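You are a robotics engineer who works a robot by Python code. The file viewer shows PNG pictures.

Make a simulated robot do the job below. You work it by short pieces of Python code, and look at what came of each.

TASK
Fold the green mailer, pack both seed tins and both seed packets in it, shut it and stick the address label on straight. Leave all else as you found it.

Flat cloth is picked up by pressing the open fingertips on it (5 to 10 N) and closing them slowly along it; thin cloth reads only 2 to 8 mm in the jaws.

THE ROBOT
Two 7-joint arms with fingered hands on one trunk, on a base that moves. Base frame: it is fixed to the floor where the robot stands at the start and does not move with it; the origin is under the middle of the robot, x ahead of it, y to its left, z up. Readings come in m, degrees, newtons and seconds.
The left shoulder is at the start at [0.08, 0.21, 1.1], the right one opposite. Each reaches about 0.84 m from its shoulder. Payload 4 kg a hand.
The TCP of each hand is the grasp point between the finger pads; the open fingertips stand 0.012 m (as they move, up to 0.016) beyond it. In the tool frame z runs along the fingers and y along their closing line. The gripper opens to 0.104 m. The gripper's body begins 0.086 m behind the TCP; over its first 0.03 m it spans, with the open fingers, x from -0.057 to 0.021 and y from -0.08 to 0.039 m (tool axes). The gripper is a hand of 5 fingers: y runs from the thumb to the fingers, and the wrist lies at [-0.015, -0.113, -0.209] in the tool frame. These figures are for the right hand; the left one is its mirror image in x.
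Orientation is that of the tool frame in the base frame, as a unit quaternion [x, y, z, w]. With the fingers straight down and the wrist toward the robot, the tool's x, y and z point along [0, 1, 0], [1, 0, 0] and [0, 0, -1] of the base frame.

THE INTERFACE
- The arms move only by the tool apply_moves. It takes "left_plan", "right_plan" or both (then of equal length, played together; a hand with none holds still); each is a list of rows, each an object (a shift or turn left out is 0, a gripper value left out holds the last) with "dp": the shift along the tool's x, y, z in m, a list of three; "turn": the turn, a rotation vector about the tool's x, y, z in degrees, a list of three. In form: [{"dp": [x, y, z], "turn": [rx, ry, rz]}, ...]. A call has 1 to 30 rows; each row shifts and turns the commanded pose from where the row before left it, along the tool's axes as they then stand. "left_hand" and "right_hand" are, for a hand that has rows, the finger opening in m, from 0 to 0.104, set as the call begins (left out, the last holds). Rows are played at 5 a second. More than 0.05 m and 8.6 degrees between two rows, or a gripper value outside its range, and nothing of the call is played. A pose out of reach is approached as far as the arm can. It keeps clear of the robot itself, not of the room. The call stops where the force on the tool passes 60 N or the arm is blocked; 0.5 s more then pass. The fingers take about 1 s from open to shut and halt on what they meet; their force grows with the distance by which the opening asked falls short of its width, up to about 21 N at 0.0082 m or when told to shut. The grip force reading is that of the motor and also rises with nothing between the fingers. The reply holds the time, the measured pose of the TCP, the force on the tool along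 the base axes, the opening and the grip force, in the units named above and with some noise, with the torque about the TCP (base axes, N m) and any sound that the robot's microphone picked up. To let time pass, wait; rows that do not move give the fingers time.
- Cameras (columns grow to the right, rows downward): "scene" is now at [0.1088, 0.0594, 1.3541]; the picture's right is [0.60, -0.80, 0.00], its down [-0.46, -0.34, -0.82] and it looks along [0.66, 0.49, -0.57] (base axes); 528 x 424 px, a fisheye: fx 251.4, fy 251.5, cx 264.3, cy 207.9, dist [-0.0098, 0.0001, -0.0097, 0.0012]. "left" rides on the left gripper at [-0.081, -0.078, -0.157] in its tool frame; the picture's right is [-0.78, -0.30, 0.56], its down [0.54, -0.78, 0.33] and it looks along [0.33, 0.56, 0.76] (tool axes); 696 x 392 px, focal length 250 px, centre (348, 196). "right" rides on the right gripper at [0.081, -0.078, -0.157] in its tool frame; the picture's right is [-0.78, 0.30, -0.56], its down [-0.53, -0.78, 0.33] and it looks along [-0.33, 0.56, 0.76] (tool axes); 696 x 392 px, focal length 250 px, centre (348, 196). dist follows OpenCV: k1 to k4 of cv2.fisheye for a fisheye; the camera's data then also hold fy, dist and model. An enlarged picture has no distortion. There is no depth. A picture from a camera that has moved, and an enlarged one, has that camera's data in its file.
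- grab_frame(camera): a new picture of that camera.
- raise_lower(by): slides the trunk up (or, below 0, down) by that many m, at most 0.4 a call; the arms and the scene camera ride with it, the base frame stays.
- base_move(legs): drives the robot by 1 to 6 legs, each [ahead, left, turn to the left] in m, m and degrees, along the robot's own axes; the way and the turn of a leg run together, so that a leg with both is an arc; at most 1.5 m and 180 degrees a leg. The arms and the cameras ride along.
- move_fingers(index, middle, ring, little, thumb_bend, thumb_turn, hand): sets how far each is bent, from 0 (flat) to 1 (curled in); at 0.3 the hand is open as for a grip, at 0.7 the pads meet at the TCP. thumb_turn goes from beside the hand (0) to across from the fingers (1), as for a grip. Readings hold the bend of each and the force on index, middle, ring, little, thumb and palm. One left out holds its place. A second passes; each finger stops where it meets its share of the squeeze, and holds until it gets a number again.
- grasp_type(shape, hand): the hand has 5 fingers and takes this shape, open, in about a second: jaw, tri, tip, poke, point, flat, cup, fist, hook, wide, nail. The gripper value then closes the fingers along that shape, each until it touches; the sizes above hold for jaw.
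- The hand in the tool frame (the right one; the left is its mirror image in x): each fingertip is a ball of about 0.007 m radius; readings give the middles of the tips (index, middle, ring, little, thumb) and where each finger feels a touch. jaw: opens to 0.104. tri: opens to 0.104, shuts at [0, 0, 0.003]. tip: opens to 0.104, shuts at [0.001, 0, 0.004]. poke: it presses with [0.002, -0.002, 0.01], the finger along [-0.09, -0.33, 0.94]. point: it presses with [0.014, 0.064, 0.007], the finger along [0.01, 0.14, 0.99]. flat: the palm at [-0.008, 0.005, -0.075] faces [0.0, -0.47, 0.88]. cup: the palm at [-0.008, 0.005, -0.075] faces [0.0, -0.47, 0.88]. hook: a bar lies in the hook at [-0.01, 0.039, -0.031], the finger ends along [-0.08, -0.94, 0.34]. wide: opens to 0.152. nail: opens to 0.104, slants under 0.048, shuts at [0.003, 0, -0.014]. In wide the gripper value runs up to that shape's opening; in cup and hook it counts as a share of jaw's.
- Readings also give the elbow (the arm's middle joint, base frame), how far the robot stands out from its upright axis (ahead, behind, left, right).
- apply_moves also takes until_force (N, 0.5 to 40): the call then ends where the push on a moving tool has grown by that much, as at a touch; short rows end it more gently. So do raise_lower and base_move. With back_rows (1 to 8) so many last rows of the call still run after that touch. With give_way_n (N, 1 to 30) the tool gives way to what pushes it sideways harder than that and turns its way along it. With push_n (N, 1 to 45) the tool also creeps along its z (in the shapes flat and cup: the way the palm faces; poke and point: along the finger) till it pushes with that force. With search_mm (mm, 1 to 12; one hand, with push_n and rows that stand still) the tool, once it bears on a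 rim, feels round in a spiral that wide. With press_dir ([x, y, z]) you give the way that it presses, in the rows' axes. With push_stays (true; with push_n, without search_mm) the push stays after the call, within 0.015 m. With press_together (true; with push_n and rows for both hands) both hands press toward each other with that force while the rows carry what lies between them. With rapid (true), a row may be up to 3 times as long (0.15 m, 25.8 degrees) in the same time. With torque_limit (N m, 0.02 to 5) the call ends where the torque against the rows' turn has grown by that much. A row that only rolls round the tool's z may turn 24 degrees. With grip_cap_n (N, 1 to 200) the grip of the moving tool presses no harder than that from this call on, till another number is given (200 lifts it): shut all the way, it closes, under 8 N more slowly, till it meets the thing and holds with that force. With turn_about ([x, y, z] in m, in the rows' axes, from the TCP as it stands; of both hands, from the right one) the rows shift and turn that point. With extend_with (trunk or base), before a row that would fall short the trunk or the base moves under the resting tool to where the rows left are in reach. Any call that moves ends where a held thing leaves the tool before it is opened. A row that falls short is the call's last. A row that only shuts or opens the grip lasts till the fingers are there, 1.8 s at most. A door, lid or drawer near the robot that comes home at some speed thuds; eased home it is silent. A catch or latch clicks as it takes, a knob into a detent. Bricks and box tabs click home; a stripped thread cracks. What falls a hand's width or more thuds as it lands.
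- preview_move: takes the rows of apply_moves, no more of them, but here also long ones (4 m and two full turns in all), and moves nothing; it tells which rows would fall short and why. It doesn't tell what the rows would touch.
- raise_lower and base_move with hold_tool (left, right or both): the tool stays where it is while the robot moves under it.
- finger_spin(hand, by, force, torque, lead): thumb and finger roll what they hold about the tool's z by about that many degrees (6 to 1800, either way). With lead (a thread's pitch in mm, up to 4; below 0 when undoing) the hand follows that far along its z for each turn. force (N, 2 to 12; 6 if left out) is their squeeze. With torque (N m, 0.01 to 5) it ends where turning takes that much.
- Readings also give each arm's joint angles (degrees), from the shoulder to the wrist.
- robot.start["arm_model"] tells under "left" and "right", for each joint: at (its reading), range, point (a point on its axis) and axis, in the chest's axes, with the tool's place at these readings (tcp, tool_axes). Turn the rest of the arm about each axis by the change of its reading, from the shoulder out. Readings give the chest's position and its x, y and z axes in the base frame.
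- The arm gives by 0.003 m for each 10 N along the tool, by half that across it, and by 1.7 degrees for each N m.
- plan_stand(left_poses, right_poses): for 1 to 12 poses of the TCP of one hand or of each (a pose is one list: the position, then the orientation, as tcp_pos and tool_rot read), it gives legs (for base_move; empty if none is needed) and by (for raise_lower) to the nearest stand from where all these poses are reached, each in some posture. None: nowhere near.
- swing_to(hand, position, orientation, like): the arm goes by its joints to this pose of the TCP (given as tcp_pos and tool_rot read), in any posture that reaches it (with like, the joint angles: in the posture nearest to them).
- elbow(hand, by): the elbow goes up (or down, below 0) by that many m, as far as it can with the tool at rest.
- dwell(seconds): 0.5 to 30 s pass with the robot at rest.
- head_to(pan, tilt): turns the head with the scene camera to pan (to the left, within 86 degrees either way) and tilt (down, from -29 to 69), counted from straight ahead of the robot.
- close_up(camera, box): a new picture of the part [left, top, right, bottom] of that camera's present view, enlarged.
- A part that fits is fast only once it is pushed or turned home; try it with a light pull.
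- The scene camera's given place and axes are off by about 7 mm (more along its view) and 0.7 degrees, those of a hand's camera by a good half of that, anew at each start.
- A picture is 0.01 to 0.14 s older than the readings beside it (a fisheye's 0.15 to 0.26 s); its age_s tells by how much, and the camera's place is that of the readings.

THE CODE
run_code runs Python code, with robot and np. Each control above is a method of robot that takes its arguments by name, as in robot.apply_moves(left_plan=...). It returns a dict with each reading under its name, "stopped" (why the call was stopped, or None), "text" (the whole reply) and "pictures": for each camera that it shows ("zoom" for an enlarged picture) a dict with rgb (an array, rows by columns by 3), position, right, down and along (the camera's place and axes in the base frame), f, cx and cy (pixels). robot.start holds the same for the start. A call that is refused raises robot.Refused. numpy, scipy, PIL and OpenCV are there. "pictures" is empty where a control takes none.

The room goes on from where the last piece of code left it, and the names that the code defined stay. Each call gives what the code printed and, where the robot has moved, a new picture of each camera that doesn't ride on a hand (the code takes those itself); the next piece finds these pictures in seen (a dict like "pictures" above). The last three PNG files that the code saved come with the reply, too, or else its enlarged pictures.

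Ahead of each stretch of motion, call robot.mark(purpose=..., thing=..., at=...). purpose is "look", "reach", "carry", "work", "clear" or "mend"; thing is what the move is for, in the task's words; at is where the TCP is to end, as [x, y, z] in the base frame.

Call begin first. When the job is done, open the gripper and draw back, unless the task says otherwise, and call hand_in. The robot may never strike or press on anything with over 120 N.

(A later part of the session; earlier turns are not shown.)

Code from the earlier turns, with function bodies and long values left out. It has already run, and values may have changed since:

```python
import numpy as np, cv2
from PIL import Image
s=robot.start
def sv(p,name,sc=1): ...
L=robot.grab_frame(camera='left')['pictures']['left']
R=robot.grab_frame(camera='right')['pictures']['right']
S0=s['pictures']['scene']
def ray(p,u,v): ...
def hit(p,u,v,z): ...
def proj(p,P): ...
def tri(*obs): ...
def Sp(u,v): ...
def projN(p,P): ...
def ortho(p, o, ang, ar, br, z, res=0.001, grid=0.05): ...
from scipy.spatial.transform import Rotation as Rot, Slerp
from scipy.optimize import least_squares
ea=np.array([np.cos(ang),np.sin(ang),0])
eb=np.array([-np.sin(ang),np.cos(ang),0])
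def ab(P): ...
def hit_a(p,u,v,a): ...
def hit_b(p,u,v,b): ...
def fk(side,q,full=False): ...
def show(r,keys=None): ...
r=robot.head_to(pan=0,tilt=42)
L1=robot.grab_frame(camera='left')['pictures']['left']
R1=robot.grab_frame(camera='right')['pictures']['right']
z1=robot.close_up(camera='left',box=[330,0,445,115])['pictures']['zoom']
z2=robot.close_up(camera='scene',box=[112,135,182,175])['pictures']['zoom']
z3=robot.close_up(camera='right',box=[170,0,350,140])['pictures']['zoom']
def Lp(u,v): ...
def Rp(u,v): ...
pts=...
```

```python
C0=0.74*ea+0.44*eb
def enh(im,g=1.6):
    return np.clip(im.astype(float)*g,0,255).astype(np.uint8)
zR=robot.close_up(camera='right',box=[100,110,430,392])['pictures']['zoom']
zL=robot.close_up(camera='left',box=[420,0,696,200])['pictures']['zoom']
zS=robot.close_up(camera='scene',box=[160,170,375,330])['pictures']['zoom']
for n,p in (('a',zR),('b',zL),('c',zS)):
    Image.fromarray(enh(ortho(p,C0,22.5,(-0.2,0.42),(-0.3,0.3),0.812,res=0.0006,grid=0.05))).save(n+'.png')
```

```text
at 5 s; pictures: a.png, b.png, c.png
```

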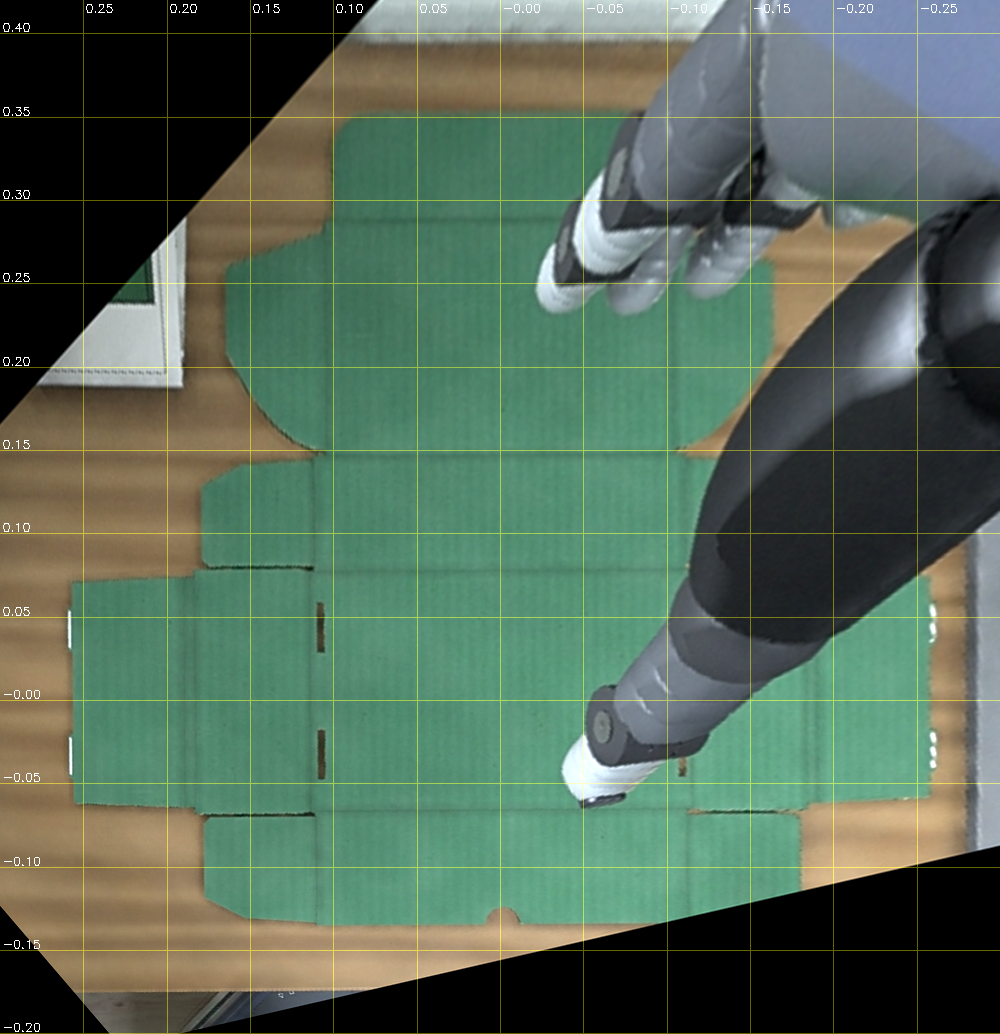

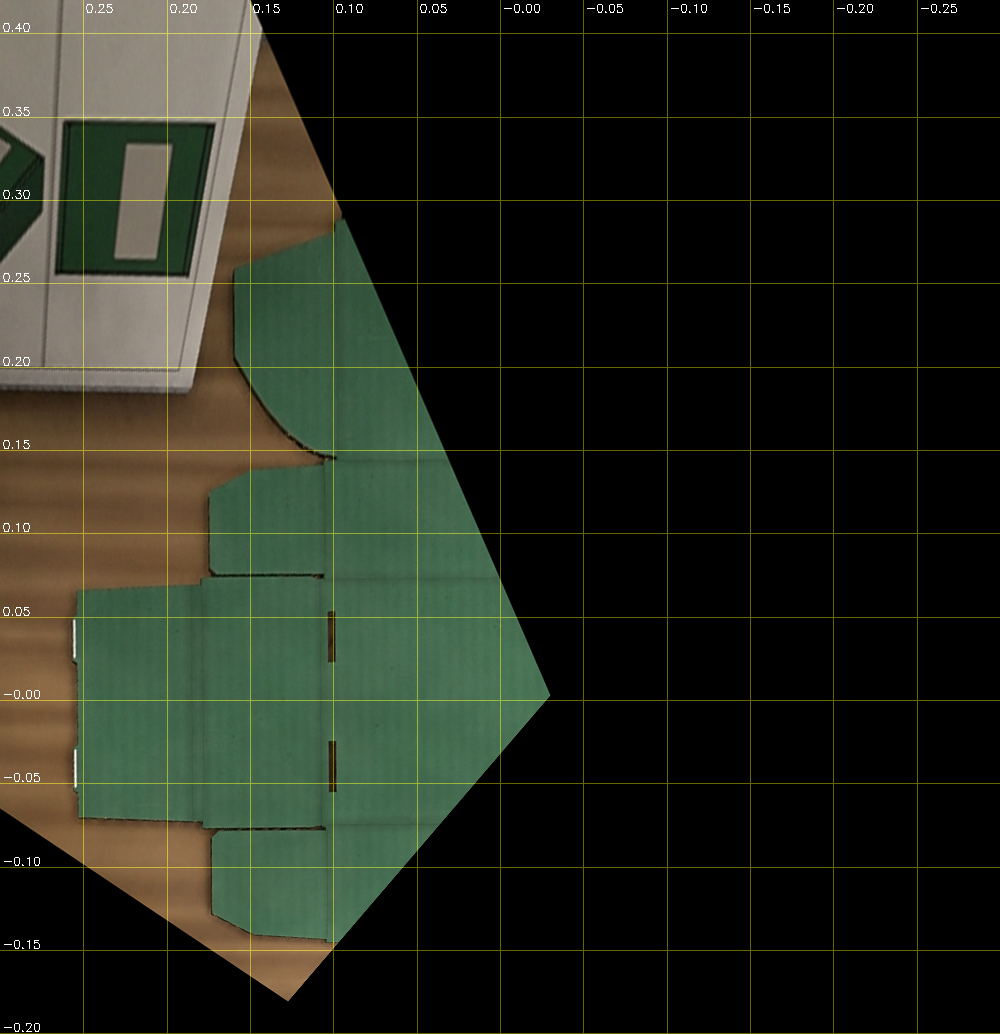

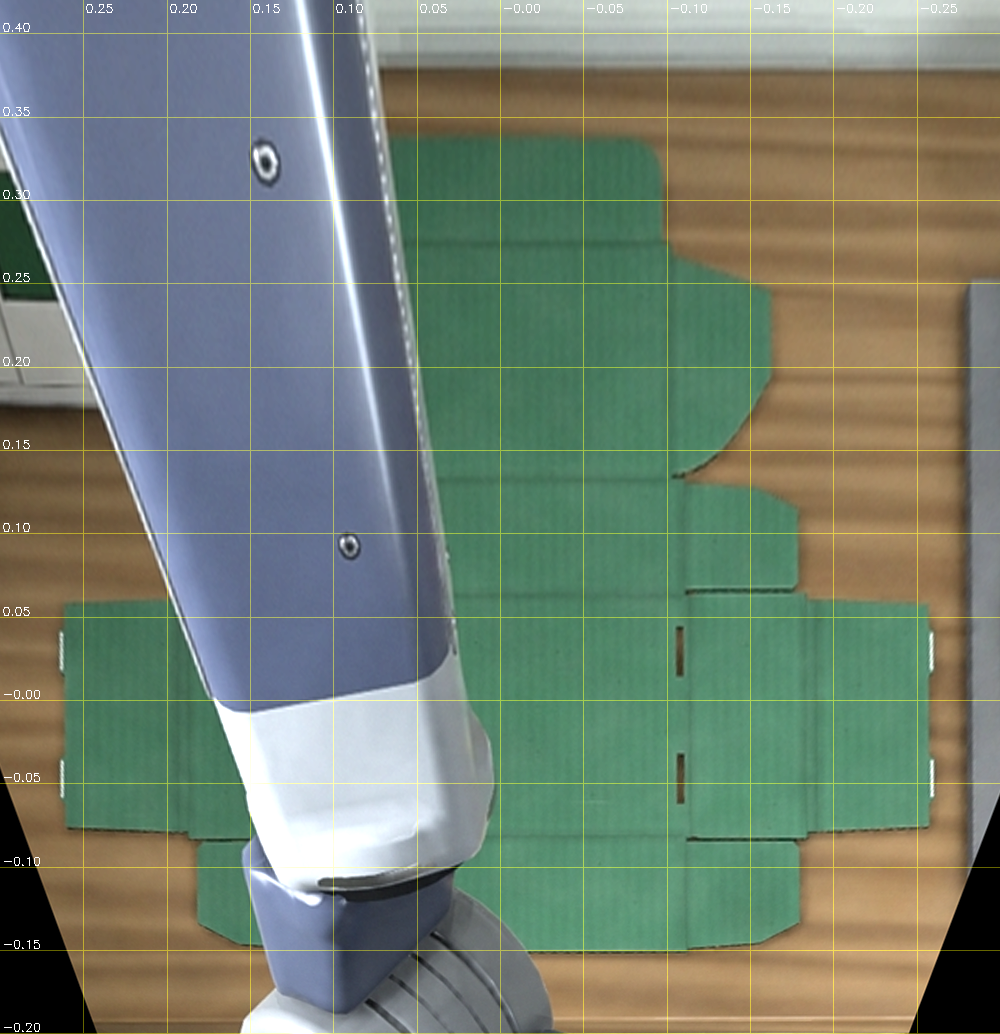

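```python
z1=robot.close_up(camera='right',box=[295,270,385,350])['pictures']['zoom']
z2=robot.close_up(camera='right',box=[345,145,435,220])['pictures']['zoom']
z3=robot.close_up(camera='scene',box=[35,195,110,285])['pictures']['zoom']
sv(z1,'z1.png',1.3);sv(z2,'z2.png',1.3);sv(z3,'z3.png',1.8)
```

```text
at 5 s; pictures: z1.png, z2.png, z3.png
```

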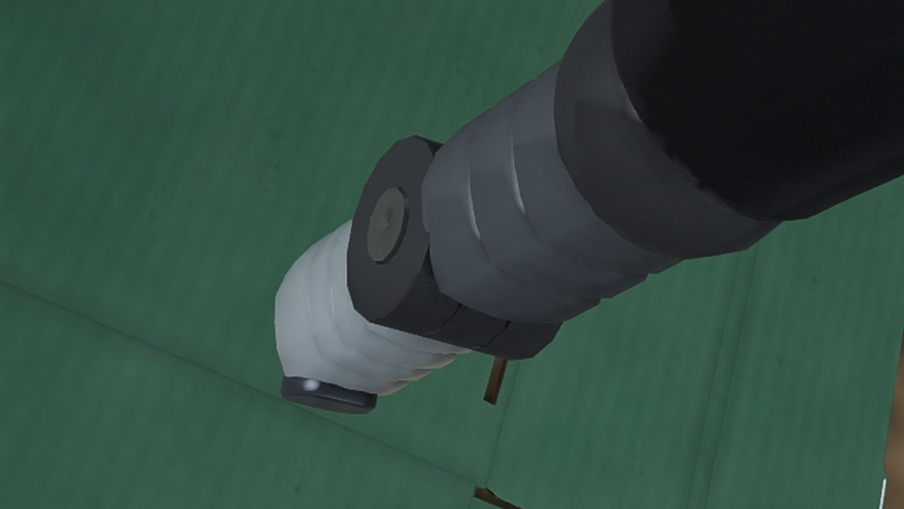

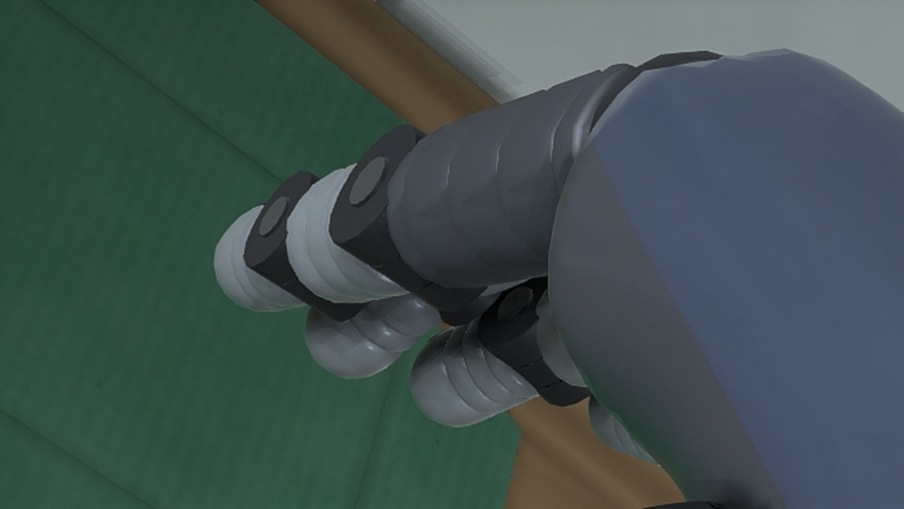

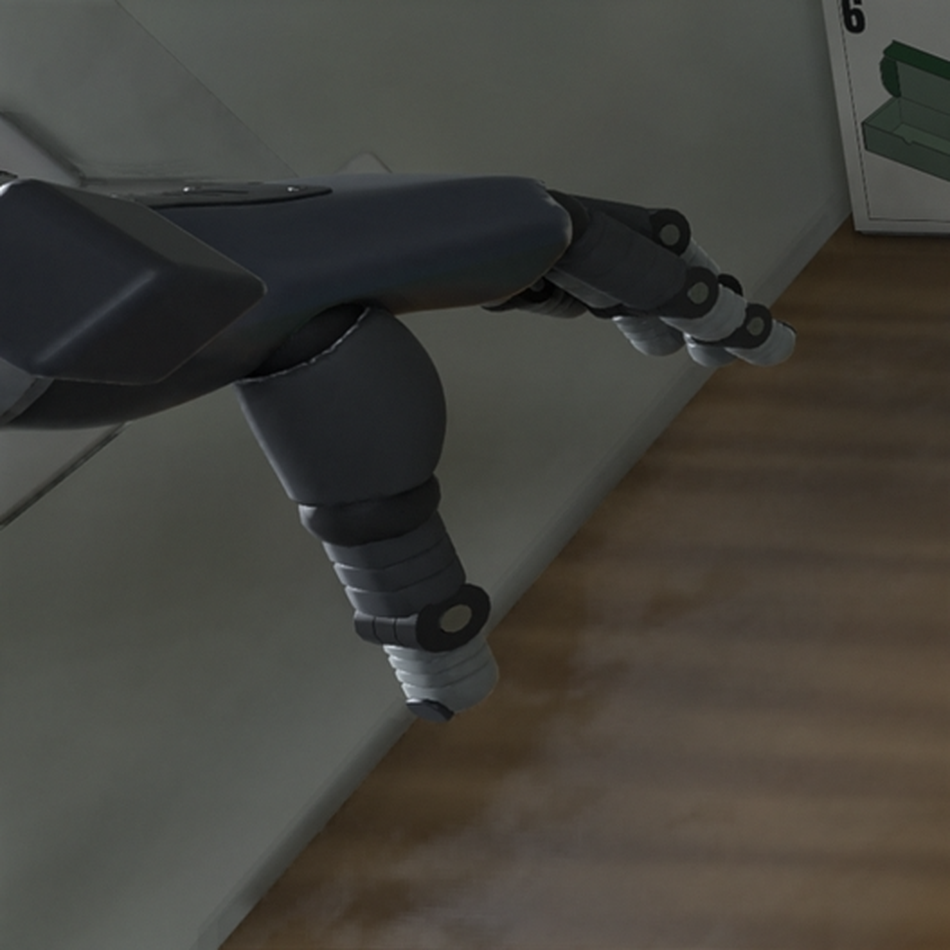

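```python
z1=robot.close_up(camera='left',box=[435,110,575,195])['pictures']['zoom']
z2=robot.close_up(camera='scene',box=[360,175,425,240])['pictures']['zoom']
z3=robot.close_up(camera='scene',box=[365,228,450,313])['pictures']['zoom']
Image.fromarray(enh(z1['rgb'],2)).resize((1392,784),Image.LANCZOS).save('z1.png');sv(z2,'z2.png',1.8);sv(z3,'z3.png',1.8)
zLab1=z2; zGoods1=z3
```

```text
at 5 s; pictures: z1.png, z2.png, z3.png
```

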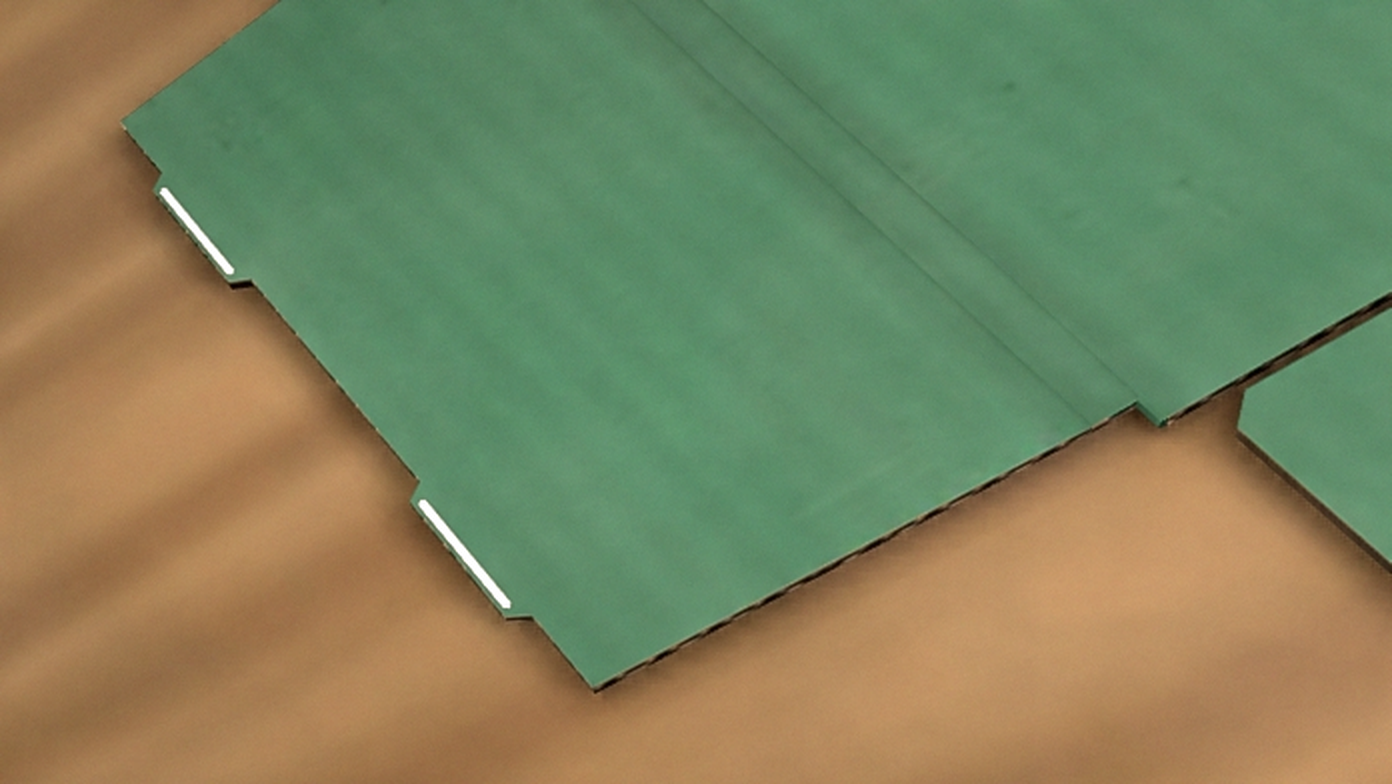

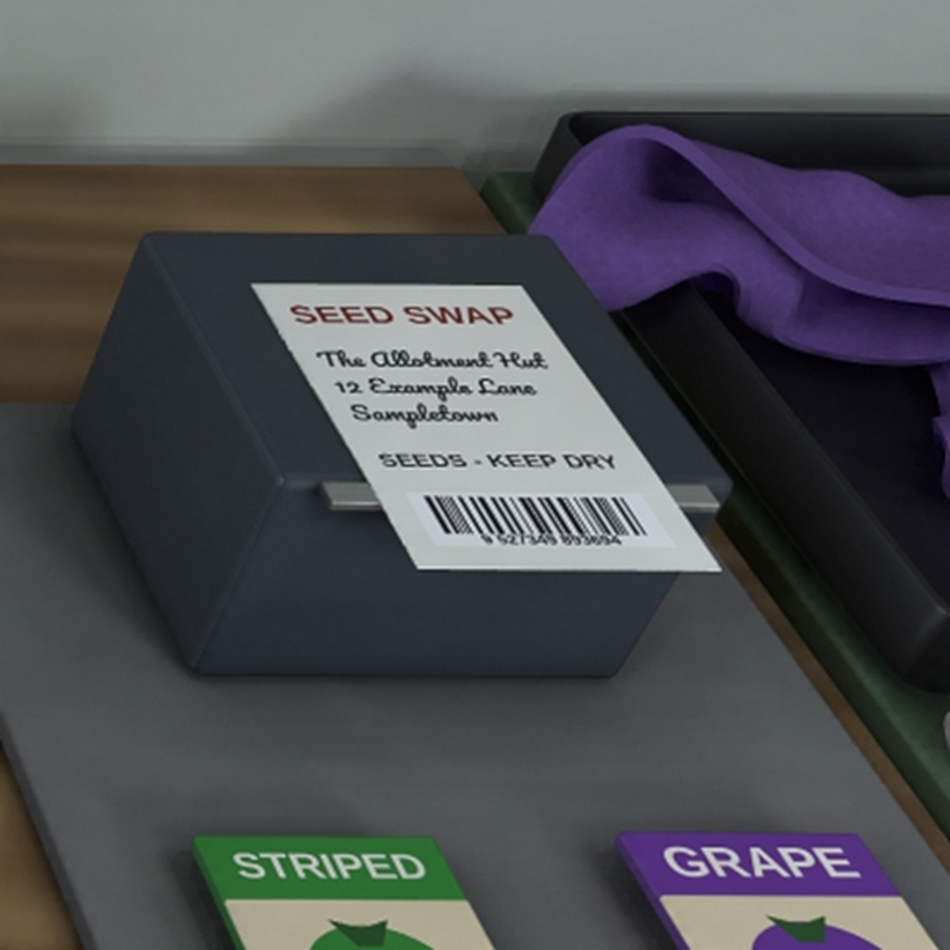

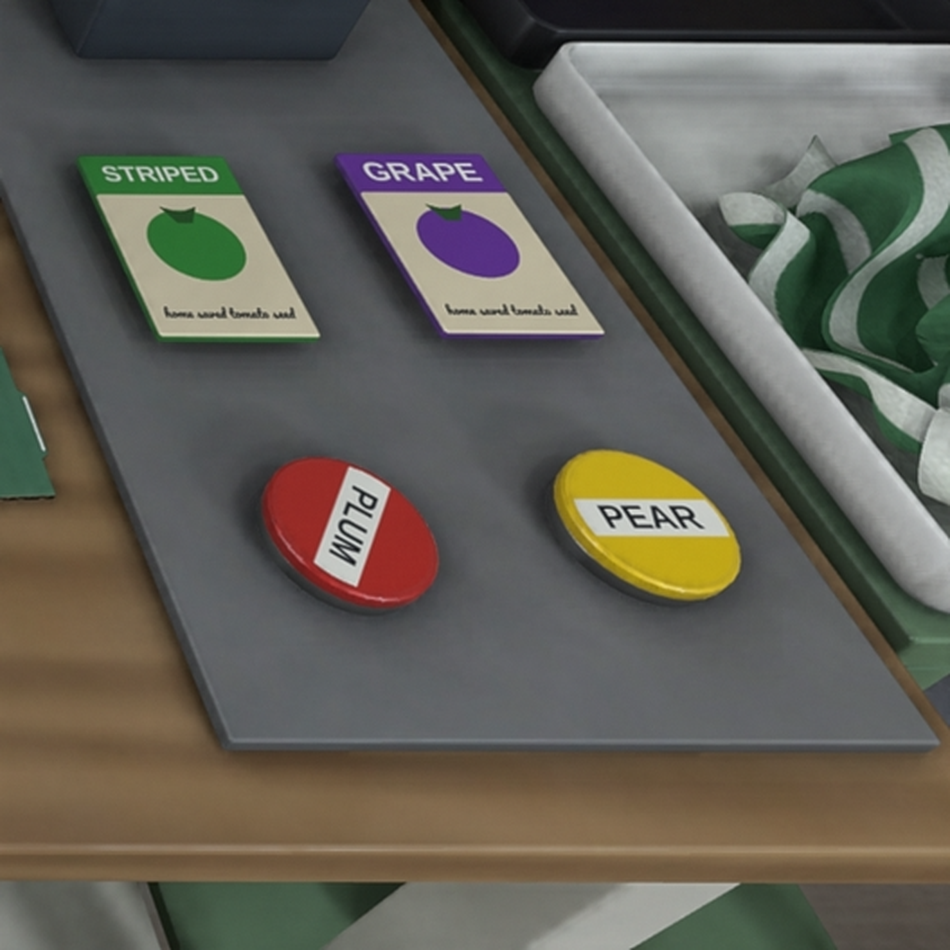

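```python
from scipy.interpolate import CubicSpline, PchipInterpolator
ZT=0.810
WO=np.array([*(0.74*ea+0.44*eb)[:2],ZT]); WR=np.stack([ea,eb,[0,0,1.]],1)
def toW(P): return WR.T@(np.array(P,float)-WO)
def toB(p): return WO+WR@np.array(p,float)
R0=np.array([[0,1,0],[1,0,0],[0,0,-1.]]).T
def ori(yaw=0,pitch=0,roll=0):
    return Rot.from_euler('z',yaw,degrees=True).as_matrix()@R0@Rot.from_euler('y',roll,degrees=True).as_matrix()@Rot.from_euler('x',-pitch,degrees=True).as_matrix()
def meas(r,sd): return toW(r[sd+'_tcp_pos']), WR.T@Rot.from_quat(r[sd+'_tool_rot']).as_matrix()
def tips(r,sd):
    p,Rm=meas(r,sd); return np.array([p+Rm@np.array(t) for t in r[sd+'_fingertips']])
last=r
CMD={sd:meas(r,sd) for sd in ('left','right')}
def rows_of(start,poses):
    p,Rm=start; out=[]
    for q,Q in poses:
        out.append({'dp':[float(x) for x in Rm.T@(q-p)],'turn':[float(x) for x in Rot.from_matrix(Rm.T@Q).as_rotvec(degrees=True)]}); p,Rm=q,Q
    return out
def curve(start,wps,tip=(0,0,0),N=400):
    # smooth path of the point 'tip' through waypoints (tip position, R); returns dense tcp poses
    tip=np.array(tip,float)
    P=[start[0]+start[1]@tip]+[np.array(w[0],float) for w in wps]; Rs=[start[1]]+[w[1] for w in wps]
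    d=[max(np.linalg.norm(P[i+1]-P[i]),0.25*Rot.from_matrix(Rs[i].T@Rs[i+1]).magnitude(),1e-5) for i in range(len(P)-1)]
    t=np.concatenate([[0],np.cumsum(d)]); u=np.linspace(0,t[-1],N); u[-1]=t[-1]
    pp=PchipInterpolator(t,np.array(P))(u); RR=Slerp(t,Rot.from_matrix(np.array(Rs)))(u).as_matrix()
    return [(pp[i]-RR[i]@tip,RR[i]) for i in range(N)]
def cost(c,step,astep):
    d=[max(np.linalg.norm(c[i+1][0]-c[i][0])/step,np.degrees(Rot.from_matrix(c[i][1].T@c[i+1][1]).magnitude())/astep,1e-9) for i in range(len(c)-1)]
    return np.concatenate([[0],np.cumsum(d)])
def sample(c,cs,n,ease=True):
    w=np.ones(n)
    if ease and n>=5: w[0]=w[-1]=0.5
    u=np.cumsum(w)/w.sum()*cs[-1]; out=[]
    for x in u:
        i=min(np.searchsorted(cs,x),len(c)-1); i=max(i,1); f=float(np.clip((x-cs[i-1])/(cs[i]-cs[i-1]),0,1))
        out.append((c[i-1][0]*(1-f)+c[i][0]*f, c[i-1][1]@Rot.from_rotvec(f*Rot.from_matrix(c[i-1][1].T@c[i][1]).as_rotvec()).as_matrix()))
    return out
def plan(left=None,right=None,tl=(0,0,0),tr=(0,0,0),step=0.04,astep=7.5,nmin=1,ease=True):
    cv={}
    if left: cv['left']=curve(CMD['left'],left,tl)
    if right: cv['right']=curve(CMD['right'],right,tr)
    cs={k:cost(c,step,astep) for k,c in cv.items()}
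    n=int(np.ceil(max(x[-1] for x in cs.values())-1e-6)); n=max(n,nmin)
    if ease and n>=4: n+=1
    return {k:sample(cv[k],cs[k],n,ease) for k in cv}
def prev(pl):
    n=len(next(iter(pl.values()))); k=int(np.ceil(n/30))
    kw={sd+'_plan':rows_of(CMD[sd],ps[::-1][::k][::-1]) for sd,ps in pl.items()}
    r=robot.preview_move(**kw); print(n,'rows:',r['text'][:700]); return r
def st(r,sides=('left','right')):
    print('t',r['time'],'stopped:',r['stopped'])
    for sd in sides:
        p,Rm=meas(r,sd)
        print(' ',sd,'p',p.round(4),'err',((p-CMD[sd][0])*1000).round(1),'%.1fdeg'%np.degrees(Rot.from_matrix(Rm.T@CMD[sd][1]).magnitude()),'F',(WR.T@np.array(r[sd+'_contact_force'])).round(1),'w',r[sd+'_width'],'ff',r[sd+'_finger forces'],'q',r[sd+'_joint angles'],'elb',toW(r[sd+'_elbow']).round(2))
    known=set(s.keys())
    for k in r:
        if k not in known: print('  +',k,r[k])
    for ln in r['text'].split('\n'):
        if ln.split(':')[0] not in r and not ln.startswith('at '): print('  >',ln)
def run(pl,hold=0,**kw):
    global last
    n=len(next(iter(pl.values()))); i=0
    pl={sd:ps+[ps[-1]]*hold for sd,ps in pl.items()}; n+=hold
    while i<n:
        k=dict(kw)
        if i>0: k.pop('left_hand',None);k.pop('right_hand',None)
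        for sd,ps in pl.items(): k[sd+'_plan']=rows_of(CMD[sd],ps[i:i+30])
        r=robot.apply_moves(**k); last=r
        soft=r['stopped'] or any(x in kw for x in ('push_n','give_way_n'))
        for sd,ps in pl.items():
            c=ps[min(i+30,n)-1]; m=meas(r,sd)
            if soft: CMD[sd]=(m[0],c[1] if np.degrees(Rot.from_matrix(m[1].T@c[1]).magnitude())<0.6 else m[1])
            else: CMD[sd]=c
        if r['stopped']: break
        i+=30
    st(r,list(pl.keys())); return r
def mark(purpose,thing,p): robot.mark(purpose=purpose,thing=thing,at=[float(x) for x in toB(p)])
def poseB(p,Rm): return [float(x) for x in toB(p)]+[float(x) for x in Rot.from_matrix(WR@Rm).as_quat()]
print(CMD)
pl=plan(left=[((-0.01,0.06,0.06),ori(-80))],right=[((-0.13,-0.06,0.06),ori(20,20))])
rr=prev(pl); print(rr.keys())
print(robot.plan_stand(left_poses=[poseB((-0.01,0.06,0.01),ori(-80))],right_poses=[poseB((-0.13,-0.06,0.01),ori(20,20)),poseB((-0.03,-0.06,0.06),ori(20,0))])['text'])
```

```text
{'left': (array([-0.13477594,  0.38379872,  0.2079    ]), array([[-0.00597641,  0.99998076, -0.00165986],
       [ 0.99998153,  0.00597456, -0.00111627],
       [-0.00110633, -0.0016665 , -0.999998  ]])), 'right': (array([-0.02382728,  0.08120709,  0.2578    ]), array([[-0.00597917,  0.99997661, -0.00331971],
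       [ 0.99997968,  0.00597177, -0.00223254],
       [-0.00221266, -0.00333299, -0.999992  ]]))}
12 rows: every row is in reach
left fingertips at the last pose, as now bent (base frame): [[0.508, 0.687, 0.868], [0.523, 0.696, 0.867], [0.538, 0.704, 0.871], [0.549, 0.714, 0.89], [0.451, 0.789, 0.869]]
right fingertips at the last pose, as now bent (base frame): [[0.456, 0.625, 0.888], [0.468, 0.613, 0.887], [0.479, 0.599, 0.891], [0.482, 0.583, 0.908], [0.378, 0.546, 0.848]]
dict_keys(['stopped', 'text', 'every row is in reach', 'left fingertips at the last pose, as now bent (base frame)', 'right fingertips at the last pose, as now bent (base frame)', 'pictures'])
legs: []
by: 0.0
at 5 s; pictures: scene
```

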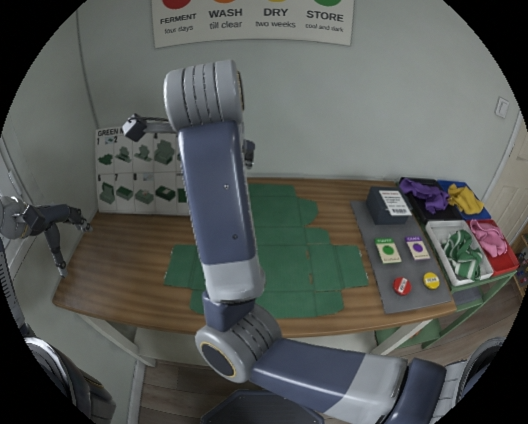

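```python
mark('reach','green mailer, front wall',(-0.13,-0.06,0.06))
r=robot.raise_lower(by=0.18,hold_tool='both'); last=r; st(r)
print(r['chest position'])
r=robot.grasp_type(shape='poke',hand='left'); r=robot.grasp_type(shape='nail',hand='right'); last=r; st(r)
print(r['left_fingertips'],r['left_bend']);print(r['right_fingertips'],r['right_bend'])
CMD={sd:meas(r,sd) for sd in ('left','right')}
pl=plan(left=[((0.0,0.09,0.10),ori(-80))],right=[((-0.13,-0.07,0.07),ori(20,20))])
prev(pl)
```

```text
t 8.3 stopped: None
  left p [-0.1362  0.3837  0.2073] err [-1.4 -0.1 -0.6] 0.2deg F [-0.6 -0.5  0.2] w 0.1036 ff [0.0, 0.0, 0.1, 0.0, 0.1, 0.1] q [96.7, 27.9, -57.9, 122.6, 43.8, -97.6, -13.1] elb [-0.45  0.34  0.2 ]
  right p [-0.0232  0.0805  0.2569] err [ 0.6 -0.7 -0.9] 0.0deg F [-0.1  0.5 -0.1] w 0.1036 ff [0.0, 0.0, 0.0, 0.0, 0.1, 0.1] q [-62.5, 46.6, 26.1, 92.4, -41.1, -98.4, 18.7] elb [-0.33 -0.02  0.25]
[0.0577, 0.5055, 1.2801]
t 10.8 stopped: None
  left p [-0.1349  0.3831  0.2086] err [-0.1 -0.7  0.7] 0.0deg F [ 0.7 -0.9  0. ] w 0.0001 ff [0.0, 0.0, 0.1, 0.0, 0.0, 0.0] q [96.6, 28.0, -57.8, 122.7, 43.9, -97.7, -13.0] elb [-0.45  0.34  0.2 ]
  right p [-0.0227  0.0792  0.2586] err [ 1.1 -2.   0.8] 0.0deg F [-0.3  0.   0.7] w 0.0978 ff [0.1, 0.1, 0.0, 0.1, 0.0, 0.0] q [-62.5, 46.7, 26.1, 92.4, -41.2, -98.5, 18.6] elb [-0.33 -0.02  0.25]
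[[-0.003, 0.0012, 0.0036], [0.0089, -0.0026, -0.0475], [0.0252, -0.0085, -0.0551], [0.0366, -0.009, -0.062], [-0.0054, -0.003, -0.041]] [0.71, 0.93, 0.95, 0.96, 1.0, 1.0]
[[-0.0004, 0.0586, 0.0016], [-0.01, -0.0027, -0.0415], [-0.0252, -0.0072, -0.0525], [-0.036, -0.0088, -0.0566], [0.0012, -0.0591, 0.0018]] [0.31, 0.9, 0.93, 0.93, 0.3, 0.97]
12 rows: every row is in reach
left fingertips at the last pose, as now bent (base frame): [[0.478, 0.769, 0.907], [0.486, 0.779, 0.957], [0.497, 0.792, 0.966], [0.507, 0.799, 0.972], [0.474, 0.771, 0.951]]
right fingertips at the last pose, as now bent (base frame): [[0.461, 0.612, 0.898], [0.412, 0.555, 0.921], [0.419, 0.539, 0.926], [0.424, 0.529, 0.932], [0.38, 0.537, 0.857]]
at 11 s; pictures: scene
```

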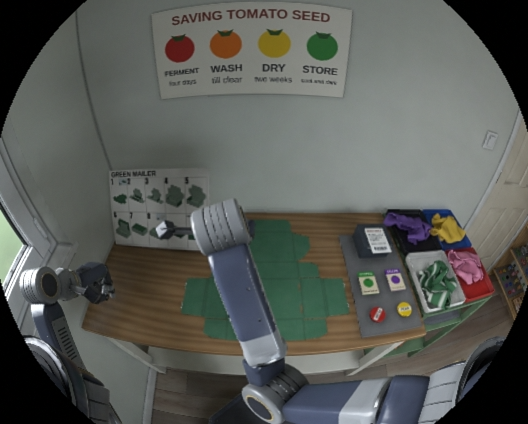

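```python
S2=seen['scene']
views=[]
mark('reach','green mailer, front wall',(-0.13,-0.07,0.07))
r=run(pl,right_hand=0.03)
print(r['right_fingertips'],r['right_bend'])
def grab(c): return robot.grab_frame(camera=c)['pictures'][c]
def zoom(c,box): return robot.close_up(camera=c,box=[int(x) for x in box])['pictures']['zoom']
L3=grab('left');R3=grab('right');S3=grab('scene'); r3=r
sv(L3,'L.png',1.6); sv(R3,'R.png',1.6); sv(S3,'S.png',2)
```

```text
t 14.7 stopped: None
  left p [-0.0011  0.0877  0.1018] err [-1.1 -2.3  1.8] 0.3deg F [-0.1  0.4 -0.5] w 0.0001 ff [0.0, 0.0, 0.0, 0.1, 0.0, 0.1] q [36.4, 44.9, -65.7, 78.8, 69.7, -75.5, -53.7] elb [-0.26  0.35  0.25]
  right p [-0.1313 -0.0679  0.0703] err [-1.3  2.1  0.3] 0.4deg F [ 0.7 -1.   0.2] w 0.0303 ff [0.1, 0.0, 0.0, 0.0, 0.0, 0.0] q [-66.0, -33.5, 21.2, 117.6, -26.7, -38.6, 47.6] elb [-0.49 -0.37  0.23]
  + left joints allow a turn about the tool's z of [130.0, -140.0]
  + right joints allow a turn about the tool's z of [110.0, -40.0]
[[0.0025, 0.0222, -0.0136], [-0.0091, -0.0049, -0.0469], [-0.0252, -0.0074, -0.0553], [-0.0372, -0.0079, -0.0623], [0.0017, -0.0233, -0.0153]] [0.71, 0.93, 0.95, 0.96, 0.5, 1.0]
at 15 s; pictures: scene, L.png, R.png, S.png
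```

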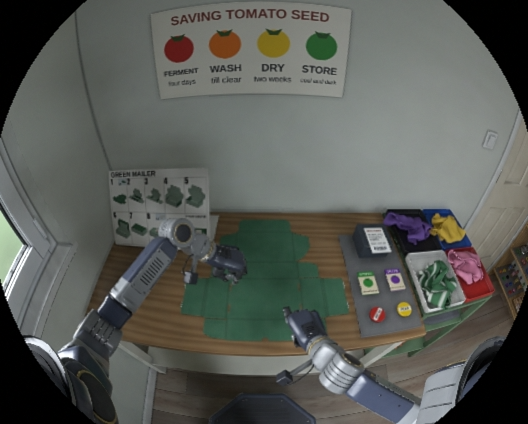

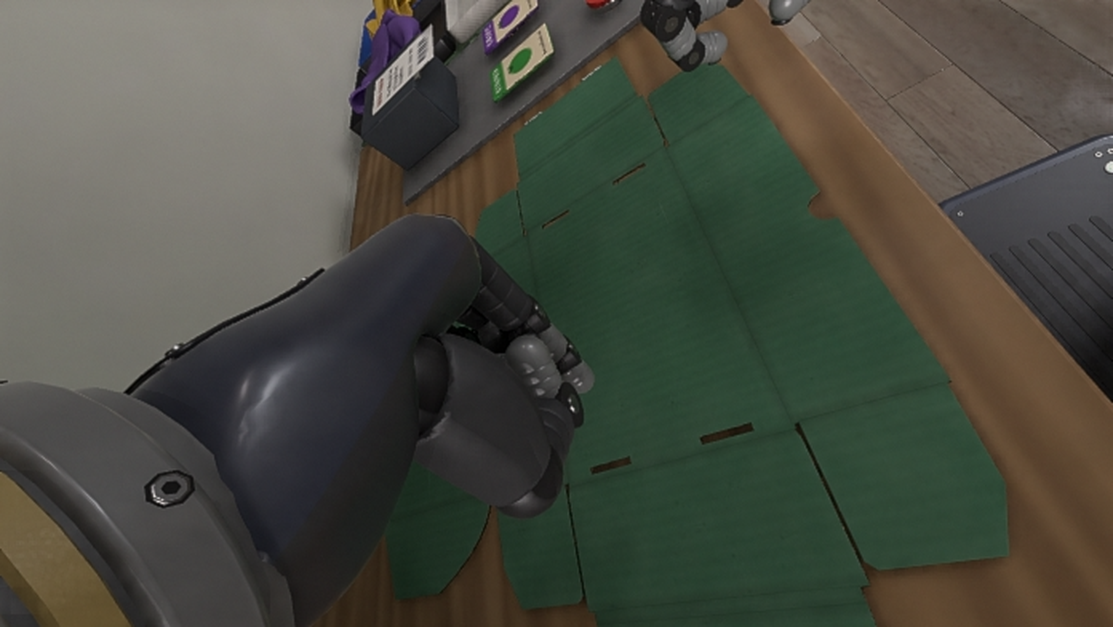

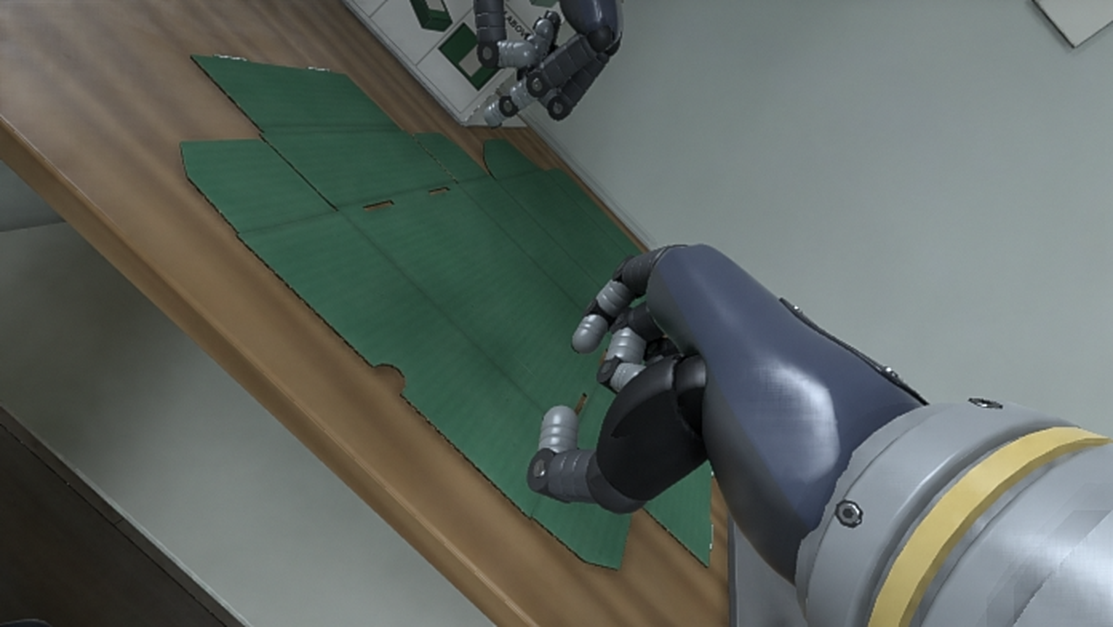

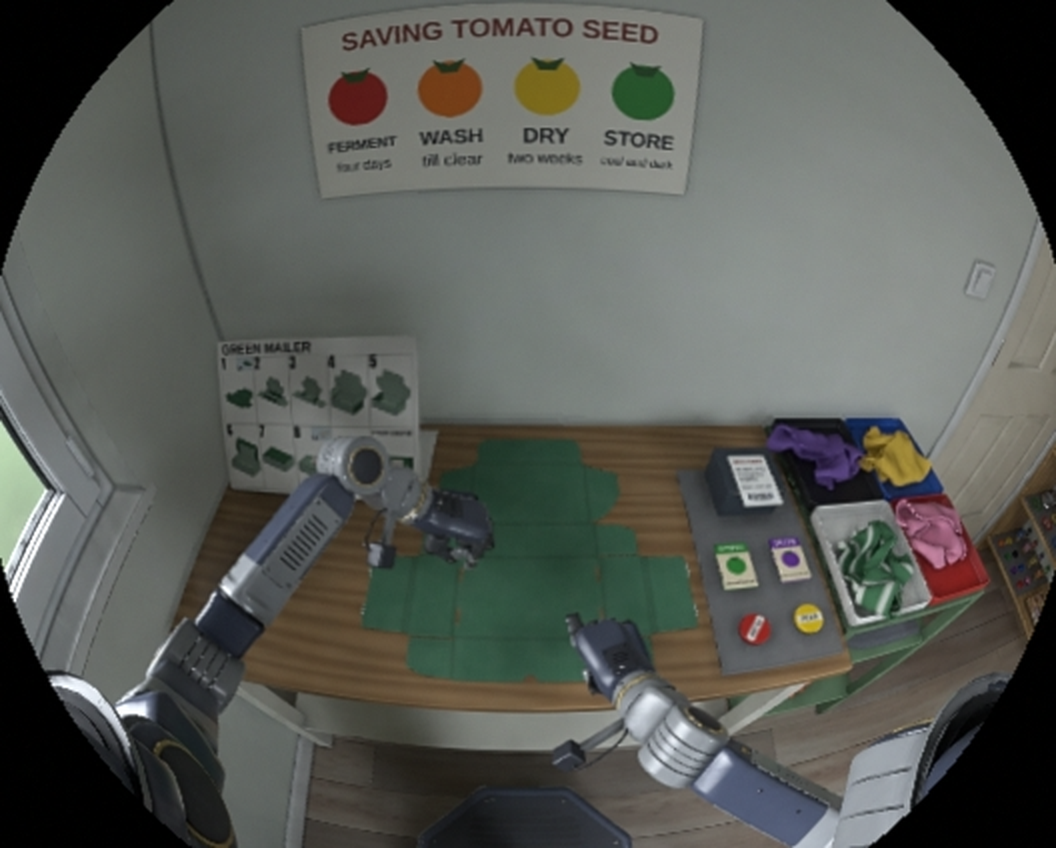

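```python
zL3a=zoom('left',[280,20,520,200]); zL3b=zoom('left',[330,180,696,392]); zR3a=zoom('right',[100,20,380,200]); zR3b=zoom('right',[200,200,480,392]); zS3=zoom('scene',[175,205,360,350])
zR3t=zoom('right',[320,200,420,330])
from scipy.ndimage import map_coordinates
def corr(p,cam,X=None):
    X=CAL[cam] if X is None else X
    M=np.stack([p['right'],p['down'],p['along']],1)
    q=dict(p); q['position']=np.array(p['position'])+M@X[:3]; M2=M@Rot.from_rotvec(X[3:]).as_matrix()
    q['right'],q['down'],q['along']=M2[:,0],M2[:,1],M2[:,2]; return q
CAL={c:np.zeros(6) for c in ('scene','left','right')}
D=dict(AF=0.141,BE=0.179,BI=0.258,A1=0.070,A2=0.068,BW=0.163,BT=0.100,AT=0.347,BS=0.108,AS=0.038,WS=0.0025,LS=0.015)
DK=list(D)
def segs(D):
    o=[]
    for sg in (1,-1):
        o+=[((-D['AF'],sg*.016),(-D['AF'],sg*.105),(-1,0)),((-.12,sg*D['BE']),(-.082,sg*D['BE']),(0,sg)),((.082,sg*D['BE']),(.115,sg*D['BE']),(0,sg)),
            ((-.016,sg*D['BI']),(.016,sg*D['BI']),(0,sg)),((.208,sg*D['BW']),(.248,sg*D['BW']),(0,sg)),((.292,sg*D['BT']),(.325,sg*D['BT']),(0,sg)),((D['AT'],0),(D['AT'],sg*.08),(1,0))]
        for sa in (1,-1):
            o+=[((sa*D['A1'],sg*.196),(sa*D['A2'],sg*.253),(sa,0))]
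    return o
def modelpts(D,pose):
    P=[];Nn=[]
    for a,b,n in segs(D):
        for f in np.linspace(0,1,5): P.append(np.array(a)*(1-f)+np.array(b)*f);Nn.append(n)
    P=np.array(P);Nn=np.array(Nn,float); c,s_=np.cos(pose[3]),np.sin(pose[3]); M=np.array([[c,-s_],[s_,c]])
    P=np.c_[P@M.T+pose[:2],np.full(len(P),pose[2])]; Nn=np.c_[Nn@M.T,np.zeros(len(P))]
    return P,Nn
def detect(p,pc,P,Nn,rng=0.016):
    rgb=np.asarray(p['rgb']).astype(float); out=[]
    for i in range(len(P)):
        t=np.linspace(-rng,rng,129); Q=WO+(P[i]+t[:,None]*Nn[i])@WR.T
        u,v=projN(pc,Q)
        if u.min()<2 or v.min()<2 or u.max()>rgb.shape[1]-3 or v.max()>rgb.shape[0]-3: continue
        c=np.stack([map_coordinates(rgb[...,k],[v,u],order=1) for k in range(3)],1)
        g=c[:,1]-c[:,0]; gn=g/(c.sum(1)+10)
        if not(gn[:8].min()>0.06 and gn[-8:].max()<-0.04): continue
        th=g[:8].mean()*0.5-2; j=np.where(g<th)[0]
        if len(j)==0 or j[0]==0: continue
        j=j[0]; f=(g[j-1]-th)/(g[j-1]-g[j]); out.append((i,u[j-1]+f*(u[j]-u[j-1]),v[j-1]+f*(v[j]-v[j-1])))
    return out
VW=[('right',zR),('left',zL),('scene',zS),('left',zL3a),('left',zL3b),('right',zR3a),('right',zR3b),('scene',zS3),('left',L),('right',R),('scene',S0)]
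pose=np.array([0,0,0.002,0.])
def solve(VW,extra=None,rng=0.016):
    global pose,D,CAL
    P,Nn=modelpts(D,pose); obs=[detect(p,corr(p,c),P,Nn,rng) for c,p in VW]
    D0=np.array([D[k] for k in DK])
    def res(x,ret=False):
        cal={'scene':x[0:6],'left':x[6:12],'right':x[12:18]}; ps=x[18:22]; Dd=dict(zip(DK,x[22:])); P,Nn=modelpts(Dd,ps); o=[];per=[]
        for (c,p),ob in zip(VW,obs):
            pc=corr(p,c,cal[c]); e=[]
            for i,u,v in ob:
                H=toW(hit(pc,u,v,ZT+ps[2])); e.append((H-P[i])@Nn[i])
            per.append(e); o+=list(np.array(e)/(0.0015 if c=='scene' else 0.001)/2)
        if ret: return per
        o+=list(x[0:3]/0.005)+list(x[3:6]/0.008)+list(x[6:9]/0.003)+list(x[9:12]/0.005)+list(x[12:15]/0.003)+list(x[15:18]/0.005)+list((x[22:]-D0)/0.01)
        if extra: o+=extra(cal,ps)
        return np.array(o)
    x0=np.r_[CAL['scene'],CAL['left'],CAL['right'],pose,D0]
    sol=least_squares(res,x0,loss='soft_l1',x_scale=0.002); x=sol.x
    CAL={'scene':x[0:6],'left':x[6:12],'right':x[12:18]}; pose=x[18:22]; D=dict(zip(DK,x[22:]))
    for (c,p),e in zip(VW,res(x,True)): print(c,len(e),np.round(np.std(e)*1000,2) if len(e) else '',np.round(np.mean(e)*1000,2) if len(e) else '')
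    cov=np.linalg.inv(sol.jac.T@sol.jac)
    print('pose',pose.round(4),np.sqrt(np.diag(cov))[18:22].round(4)); print({k:round(v,4) for k,v in D.items()})
    for c in CAL: print(c,(CAL[c][:3]*1000).round(1),np.degrees(CAL[c][3:]).round(2))
solve(VW); solve(VW,rng=0.007)
sv(zR3t,'z1.png',1.5)
```

```text
right 65 0.69 0.42
left 27 2.61 -0.45
scene 67 1.64 -0.17
left 32 0.7 0.13
left 13 0.52 0.38
right 16 0.88 -1.52
right 15 1.39 -0.18
scene 75 0.59 0.07
left 15 2.53 -0.44
right 3 0.25 1.05
scene 44 2.14 -1.36
pose [ 0.0033  0.0021 -0.0119  0.0061] [0.0006 0.0007 0.0022 0.0015]
{'AF': np.float64(0.1435), 'BE': np.float64(0.1829), 'BI': np.float64(0.2628), 'A1': np.float64(0.0702), 'A2': np.float64(0.0677), 'BW': np.float64(0.1669), 'BT': np.float64(0.1003), 'AT': np.float64(0.3518), 'BS': np.float64(0.108), 'AS': np.float64(0.038), 'WS': np.float64(0.0025), 'LS': np.float64(0.015)}
scene [-7.3 -2.4 10. ] [-0.22  0.54 -0.34]
left [-2.9  6.4 15.5] [-0.14 -0.04  0.26]
right [-6.   0.3 -2.5] [-0.21 -0.31  0.08]
right 71 0.49 0.41
left 30 0.22 0.11
scene 67 0.99 -0.05
left 31 0.3 0.08
left 13 0.43 0.32
right 36 0.28 -0.42
right 21 0.42 0.03
scene 78 0.42 0.02
left 26 0.32 -0.13
right 7 0.36 0.42
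scene 25 0.57 -2.44
pose [ 0.0038  0.0016 -0.0121  0.0064] [0.0005 0.0006 0.0017 0.0013]
{'AF': np.float64(0.144), 'BE': np.float64(0.1835), 'BI': np.float64(0.2634), 'A1': np.float64(0.0705), 'A2': np.float64(0.0681), 'BW': np.float64(0.1676), 'BT': np.float64(0.1018), 'AT': np.float64(0.3535), 'BS': np.float64(0.108), 'AS': np.float64(0.038), 'WS': np.float64(0.0025), 'LS': np.float64(0.015)}
scene [-7.4 -0.8  7.9] [-0.04  0.56 -0.38]
left [-3.2  6.3 15.6] [-0.13 -0.04  0.22]
right [-6.4  0.4 -3.3] [-0.1  -0.2   0.04]
at 15 s; pictures: z1.png
```

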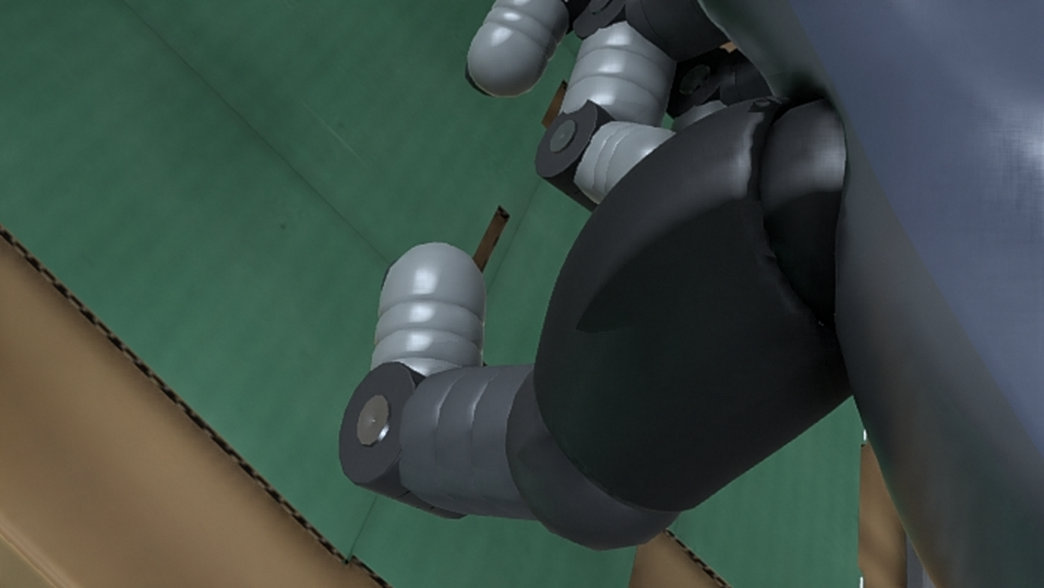

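```python
TPL=np.array([-0.003,0.0012,0.0036])
mark('reach','green mailer floor (hold it down)',(0.0,0.06,0.0))
r=run(plan(left=[((0.0,0.06,0.02),ori(-80))],tl=TPL,step=0.03))
r=run(plan(left=[((0.0,0.06,-0.015),ori(-80))],tl=TPL,step=0.003,ease=False),until_force=3)
print(tips(r,'left')[0], r['text'])
```

```text
t 15.8 stopped: None
  left p [0.002  0.0603 0.022 ] err [-0.7 -1.4 -1.6] 0.2deg F [-0.3  0.5 -0.5] w 0.0001 ff [0.0, 0.1, 0.0, 0.1, 0.0, 0.0] q [30.6, 40.2, -67.5, 67.6, 68.0, -65.1, -60.1] elb [-0.27  0.32  0.24]
  + left joints allow a turn about the tool's z of [90.0, -220.0]
t 18.0 stopped: stopped in row 9 (left hand): the force on the tool changed by as much as was asked; the commanded pose now lies on the row's line, as far along as the tool got
  left p [0.0013 0.0601 0.0039] err [0. 0. 0.] 0.2deg F [0.6 0.1 0.9] w 0.0001 ff [0.3, 0.0, 0.1, 0.0, 0.0, 0.0] q [29.6, 39.0, -67.1, 64.6, 68.1, -63.1, -62.7] elb [-0.27  0.32  0.23]
  + left_touch [[-0.0054, 0.0031, 0.0105], None, None, None, None]
  + left joints allow a turn about the tool's z of [70.0, -210.0]
  + stopped in row 9 (left hand) the force on the tool changed by as much as was asked; the commanded pose now lies on the row's line, as far along as the tool got
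[-0.00045346  0.06028103  0.00099647] time: 18.0
left_tcp_pos: [0.4935, 0.7457, 0.8139]
left_tool_rot: [0.96, 0.281, 0.001, -0.001]
left_contact_force: [0.5, 0.3, 0.9]
left_wrist_torque: [-0.05, 0.04, -0.01]
left_width: 0.0001
left_gripper_force: 0.0
left_shape: poke
left_bend: [0.71, 0.93, 0.95, 0.96, 1.0, 1.0]
left_finger forces: [0.3, 0.0, 0.1, 0.0, 0.0, 0.0]
left_fingertips: [[-0.0017, -0.0005, 0.0029], [0.0089, -0.0026, -0.0475], [0.0252, -0.0085, -0.0551], [0.0366, -0.009, -0.062], [-0.0054, -0.003, -0.041]]
left_touch: [[-0.0054, 0.0031, 0.0105], -, -, -, -]
left_joint angles: [29.6, 39.0, -67.1, 64.6, 68.1, -63.1, -62.7]
left_elbow: [0.1469, 0.8828, 1.0426]
right_tcp_pos: [0.4203, 0.5769, 0.8801]
right_tool_rot: [0.397, 0.901, 0.158, 0.068]
right_contact_force: [0.1, -1.0, -0.2]
right_wrist_torque: [-0.01, 0.02, -0.01]
right_width: 0.0303
right_gripper_force: 0.1
right_shape: nail
right_bend: [0.71, 0.93, 0.95, 0.96, 0.5, 1.0]
right_finger forces: [0.0, 0.0, 0.0, 0.0, 0.0, 0.0]
right_fingertips: [[0.0025, 0.0222, -0.0136], [-0.0091, -0.0049, -0.0469], [-0.0252, -0.0074, -0.0553], [-0.0372, -0.0079, -0.0623], [0.0017, -0.0233, -0.0153]]
right_joint angles: [-66.0, -33.5, 21.2, 117.5, -26.7, -38.5, 47.6]
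right_elbow: [0.2006, 0.1626, 1.04]
left joints allow a turn about the tool's z of: [70.0, -210.0]
trunk travel left (down, up): [-0.655, 0.185]
robot x, y, heading: [0.0554, 0.5067, 22.8]
stands out: [0.563, 0.27, 0.392, 0.446]
chest position: [0.0582, 0.5041, 1.2805]
chest axes: [[0.9221, 0.387, -0.002], [-0.387, 0.9221, 0.0001], [0.0018, 0.0007, 1.0]]
head pan, tilt: [0.0, 42.0]
stopped in row 9 (left hand): the force on the tool changed by as much as was asked; the commanded pose now lies on the row's line, as far along as the tool got
at 18 s; pictures: scene
```

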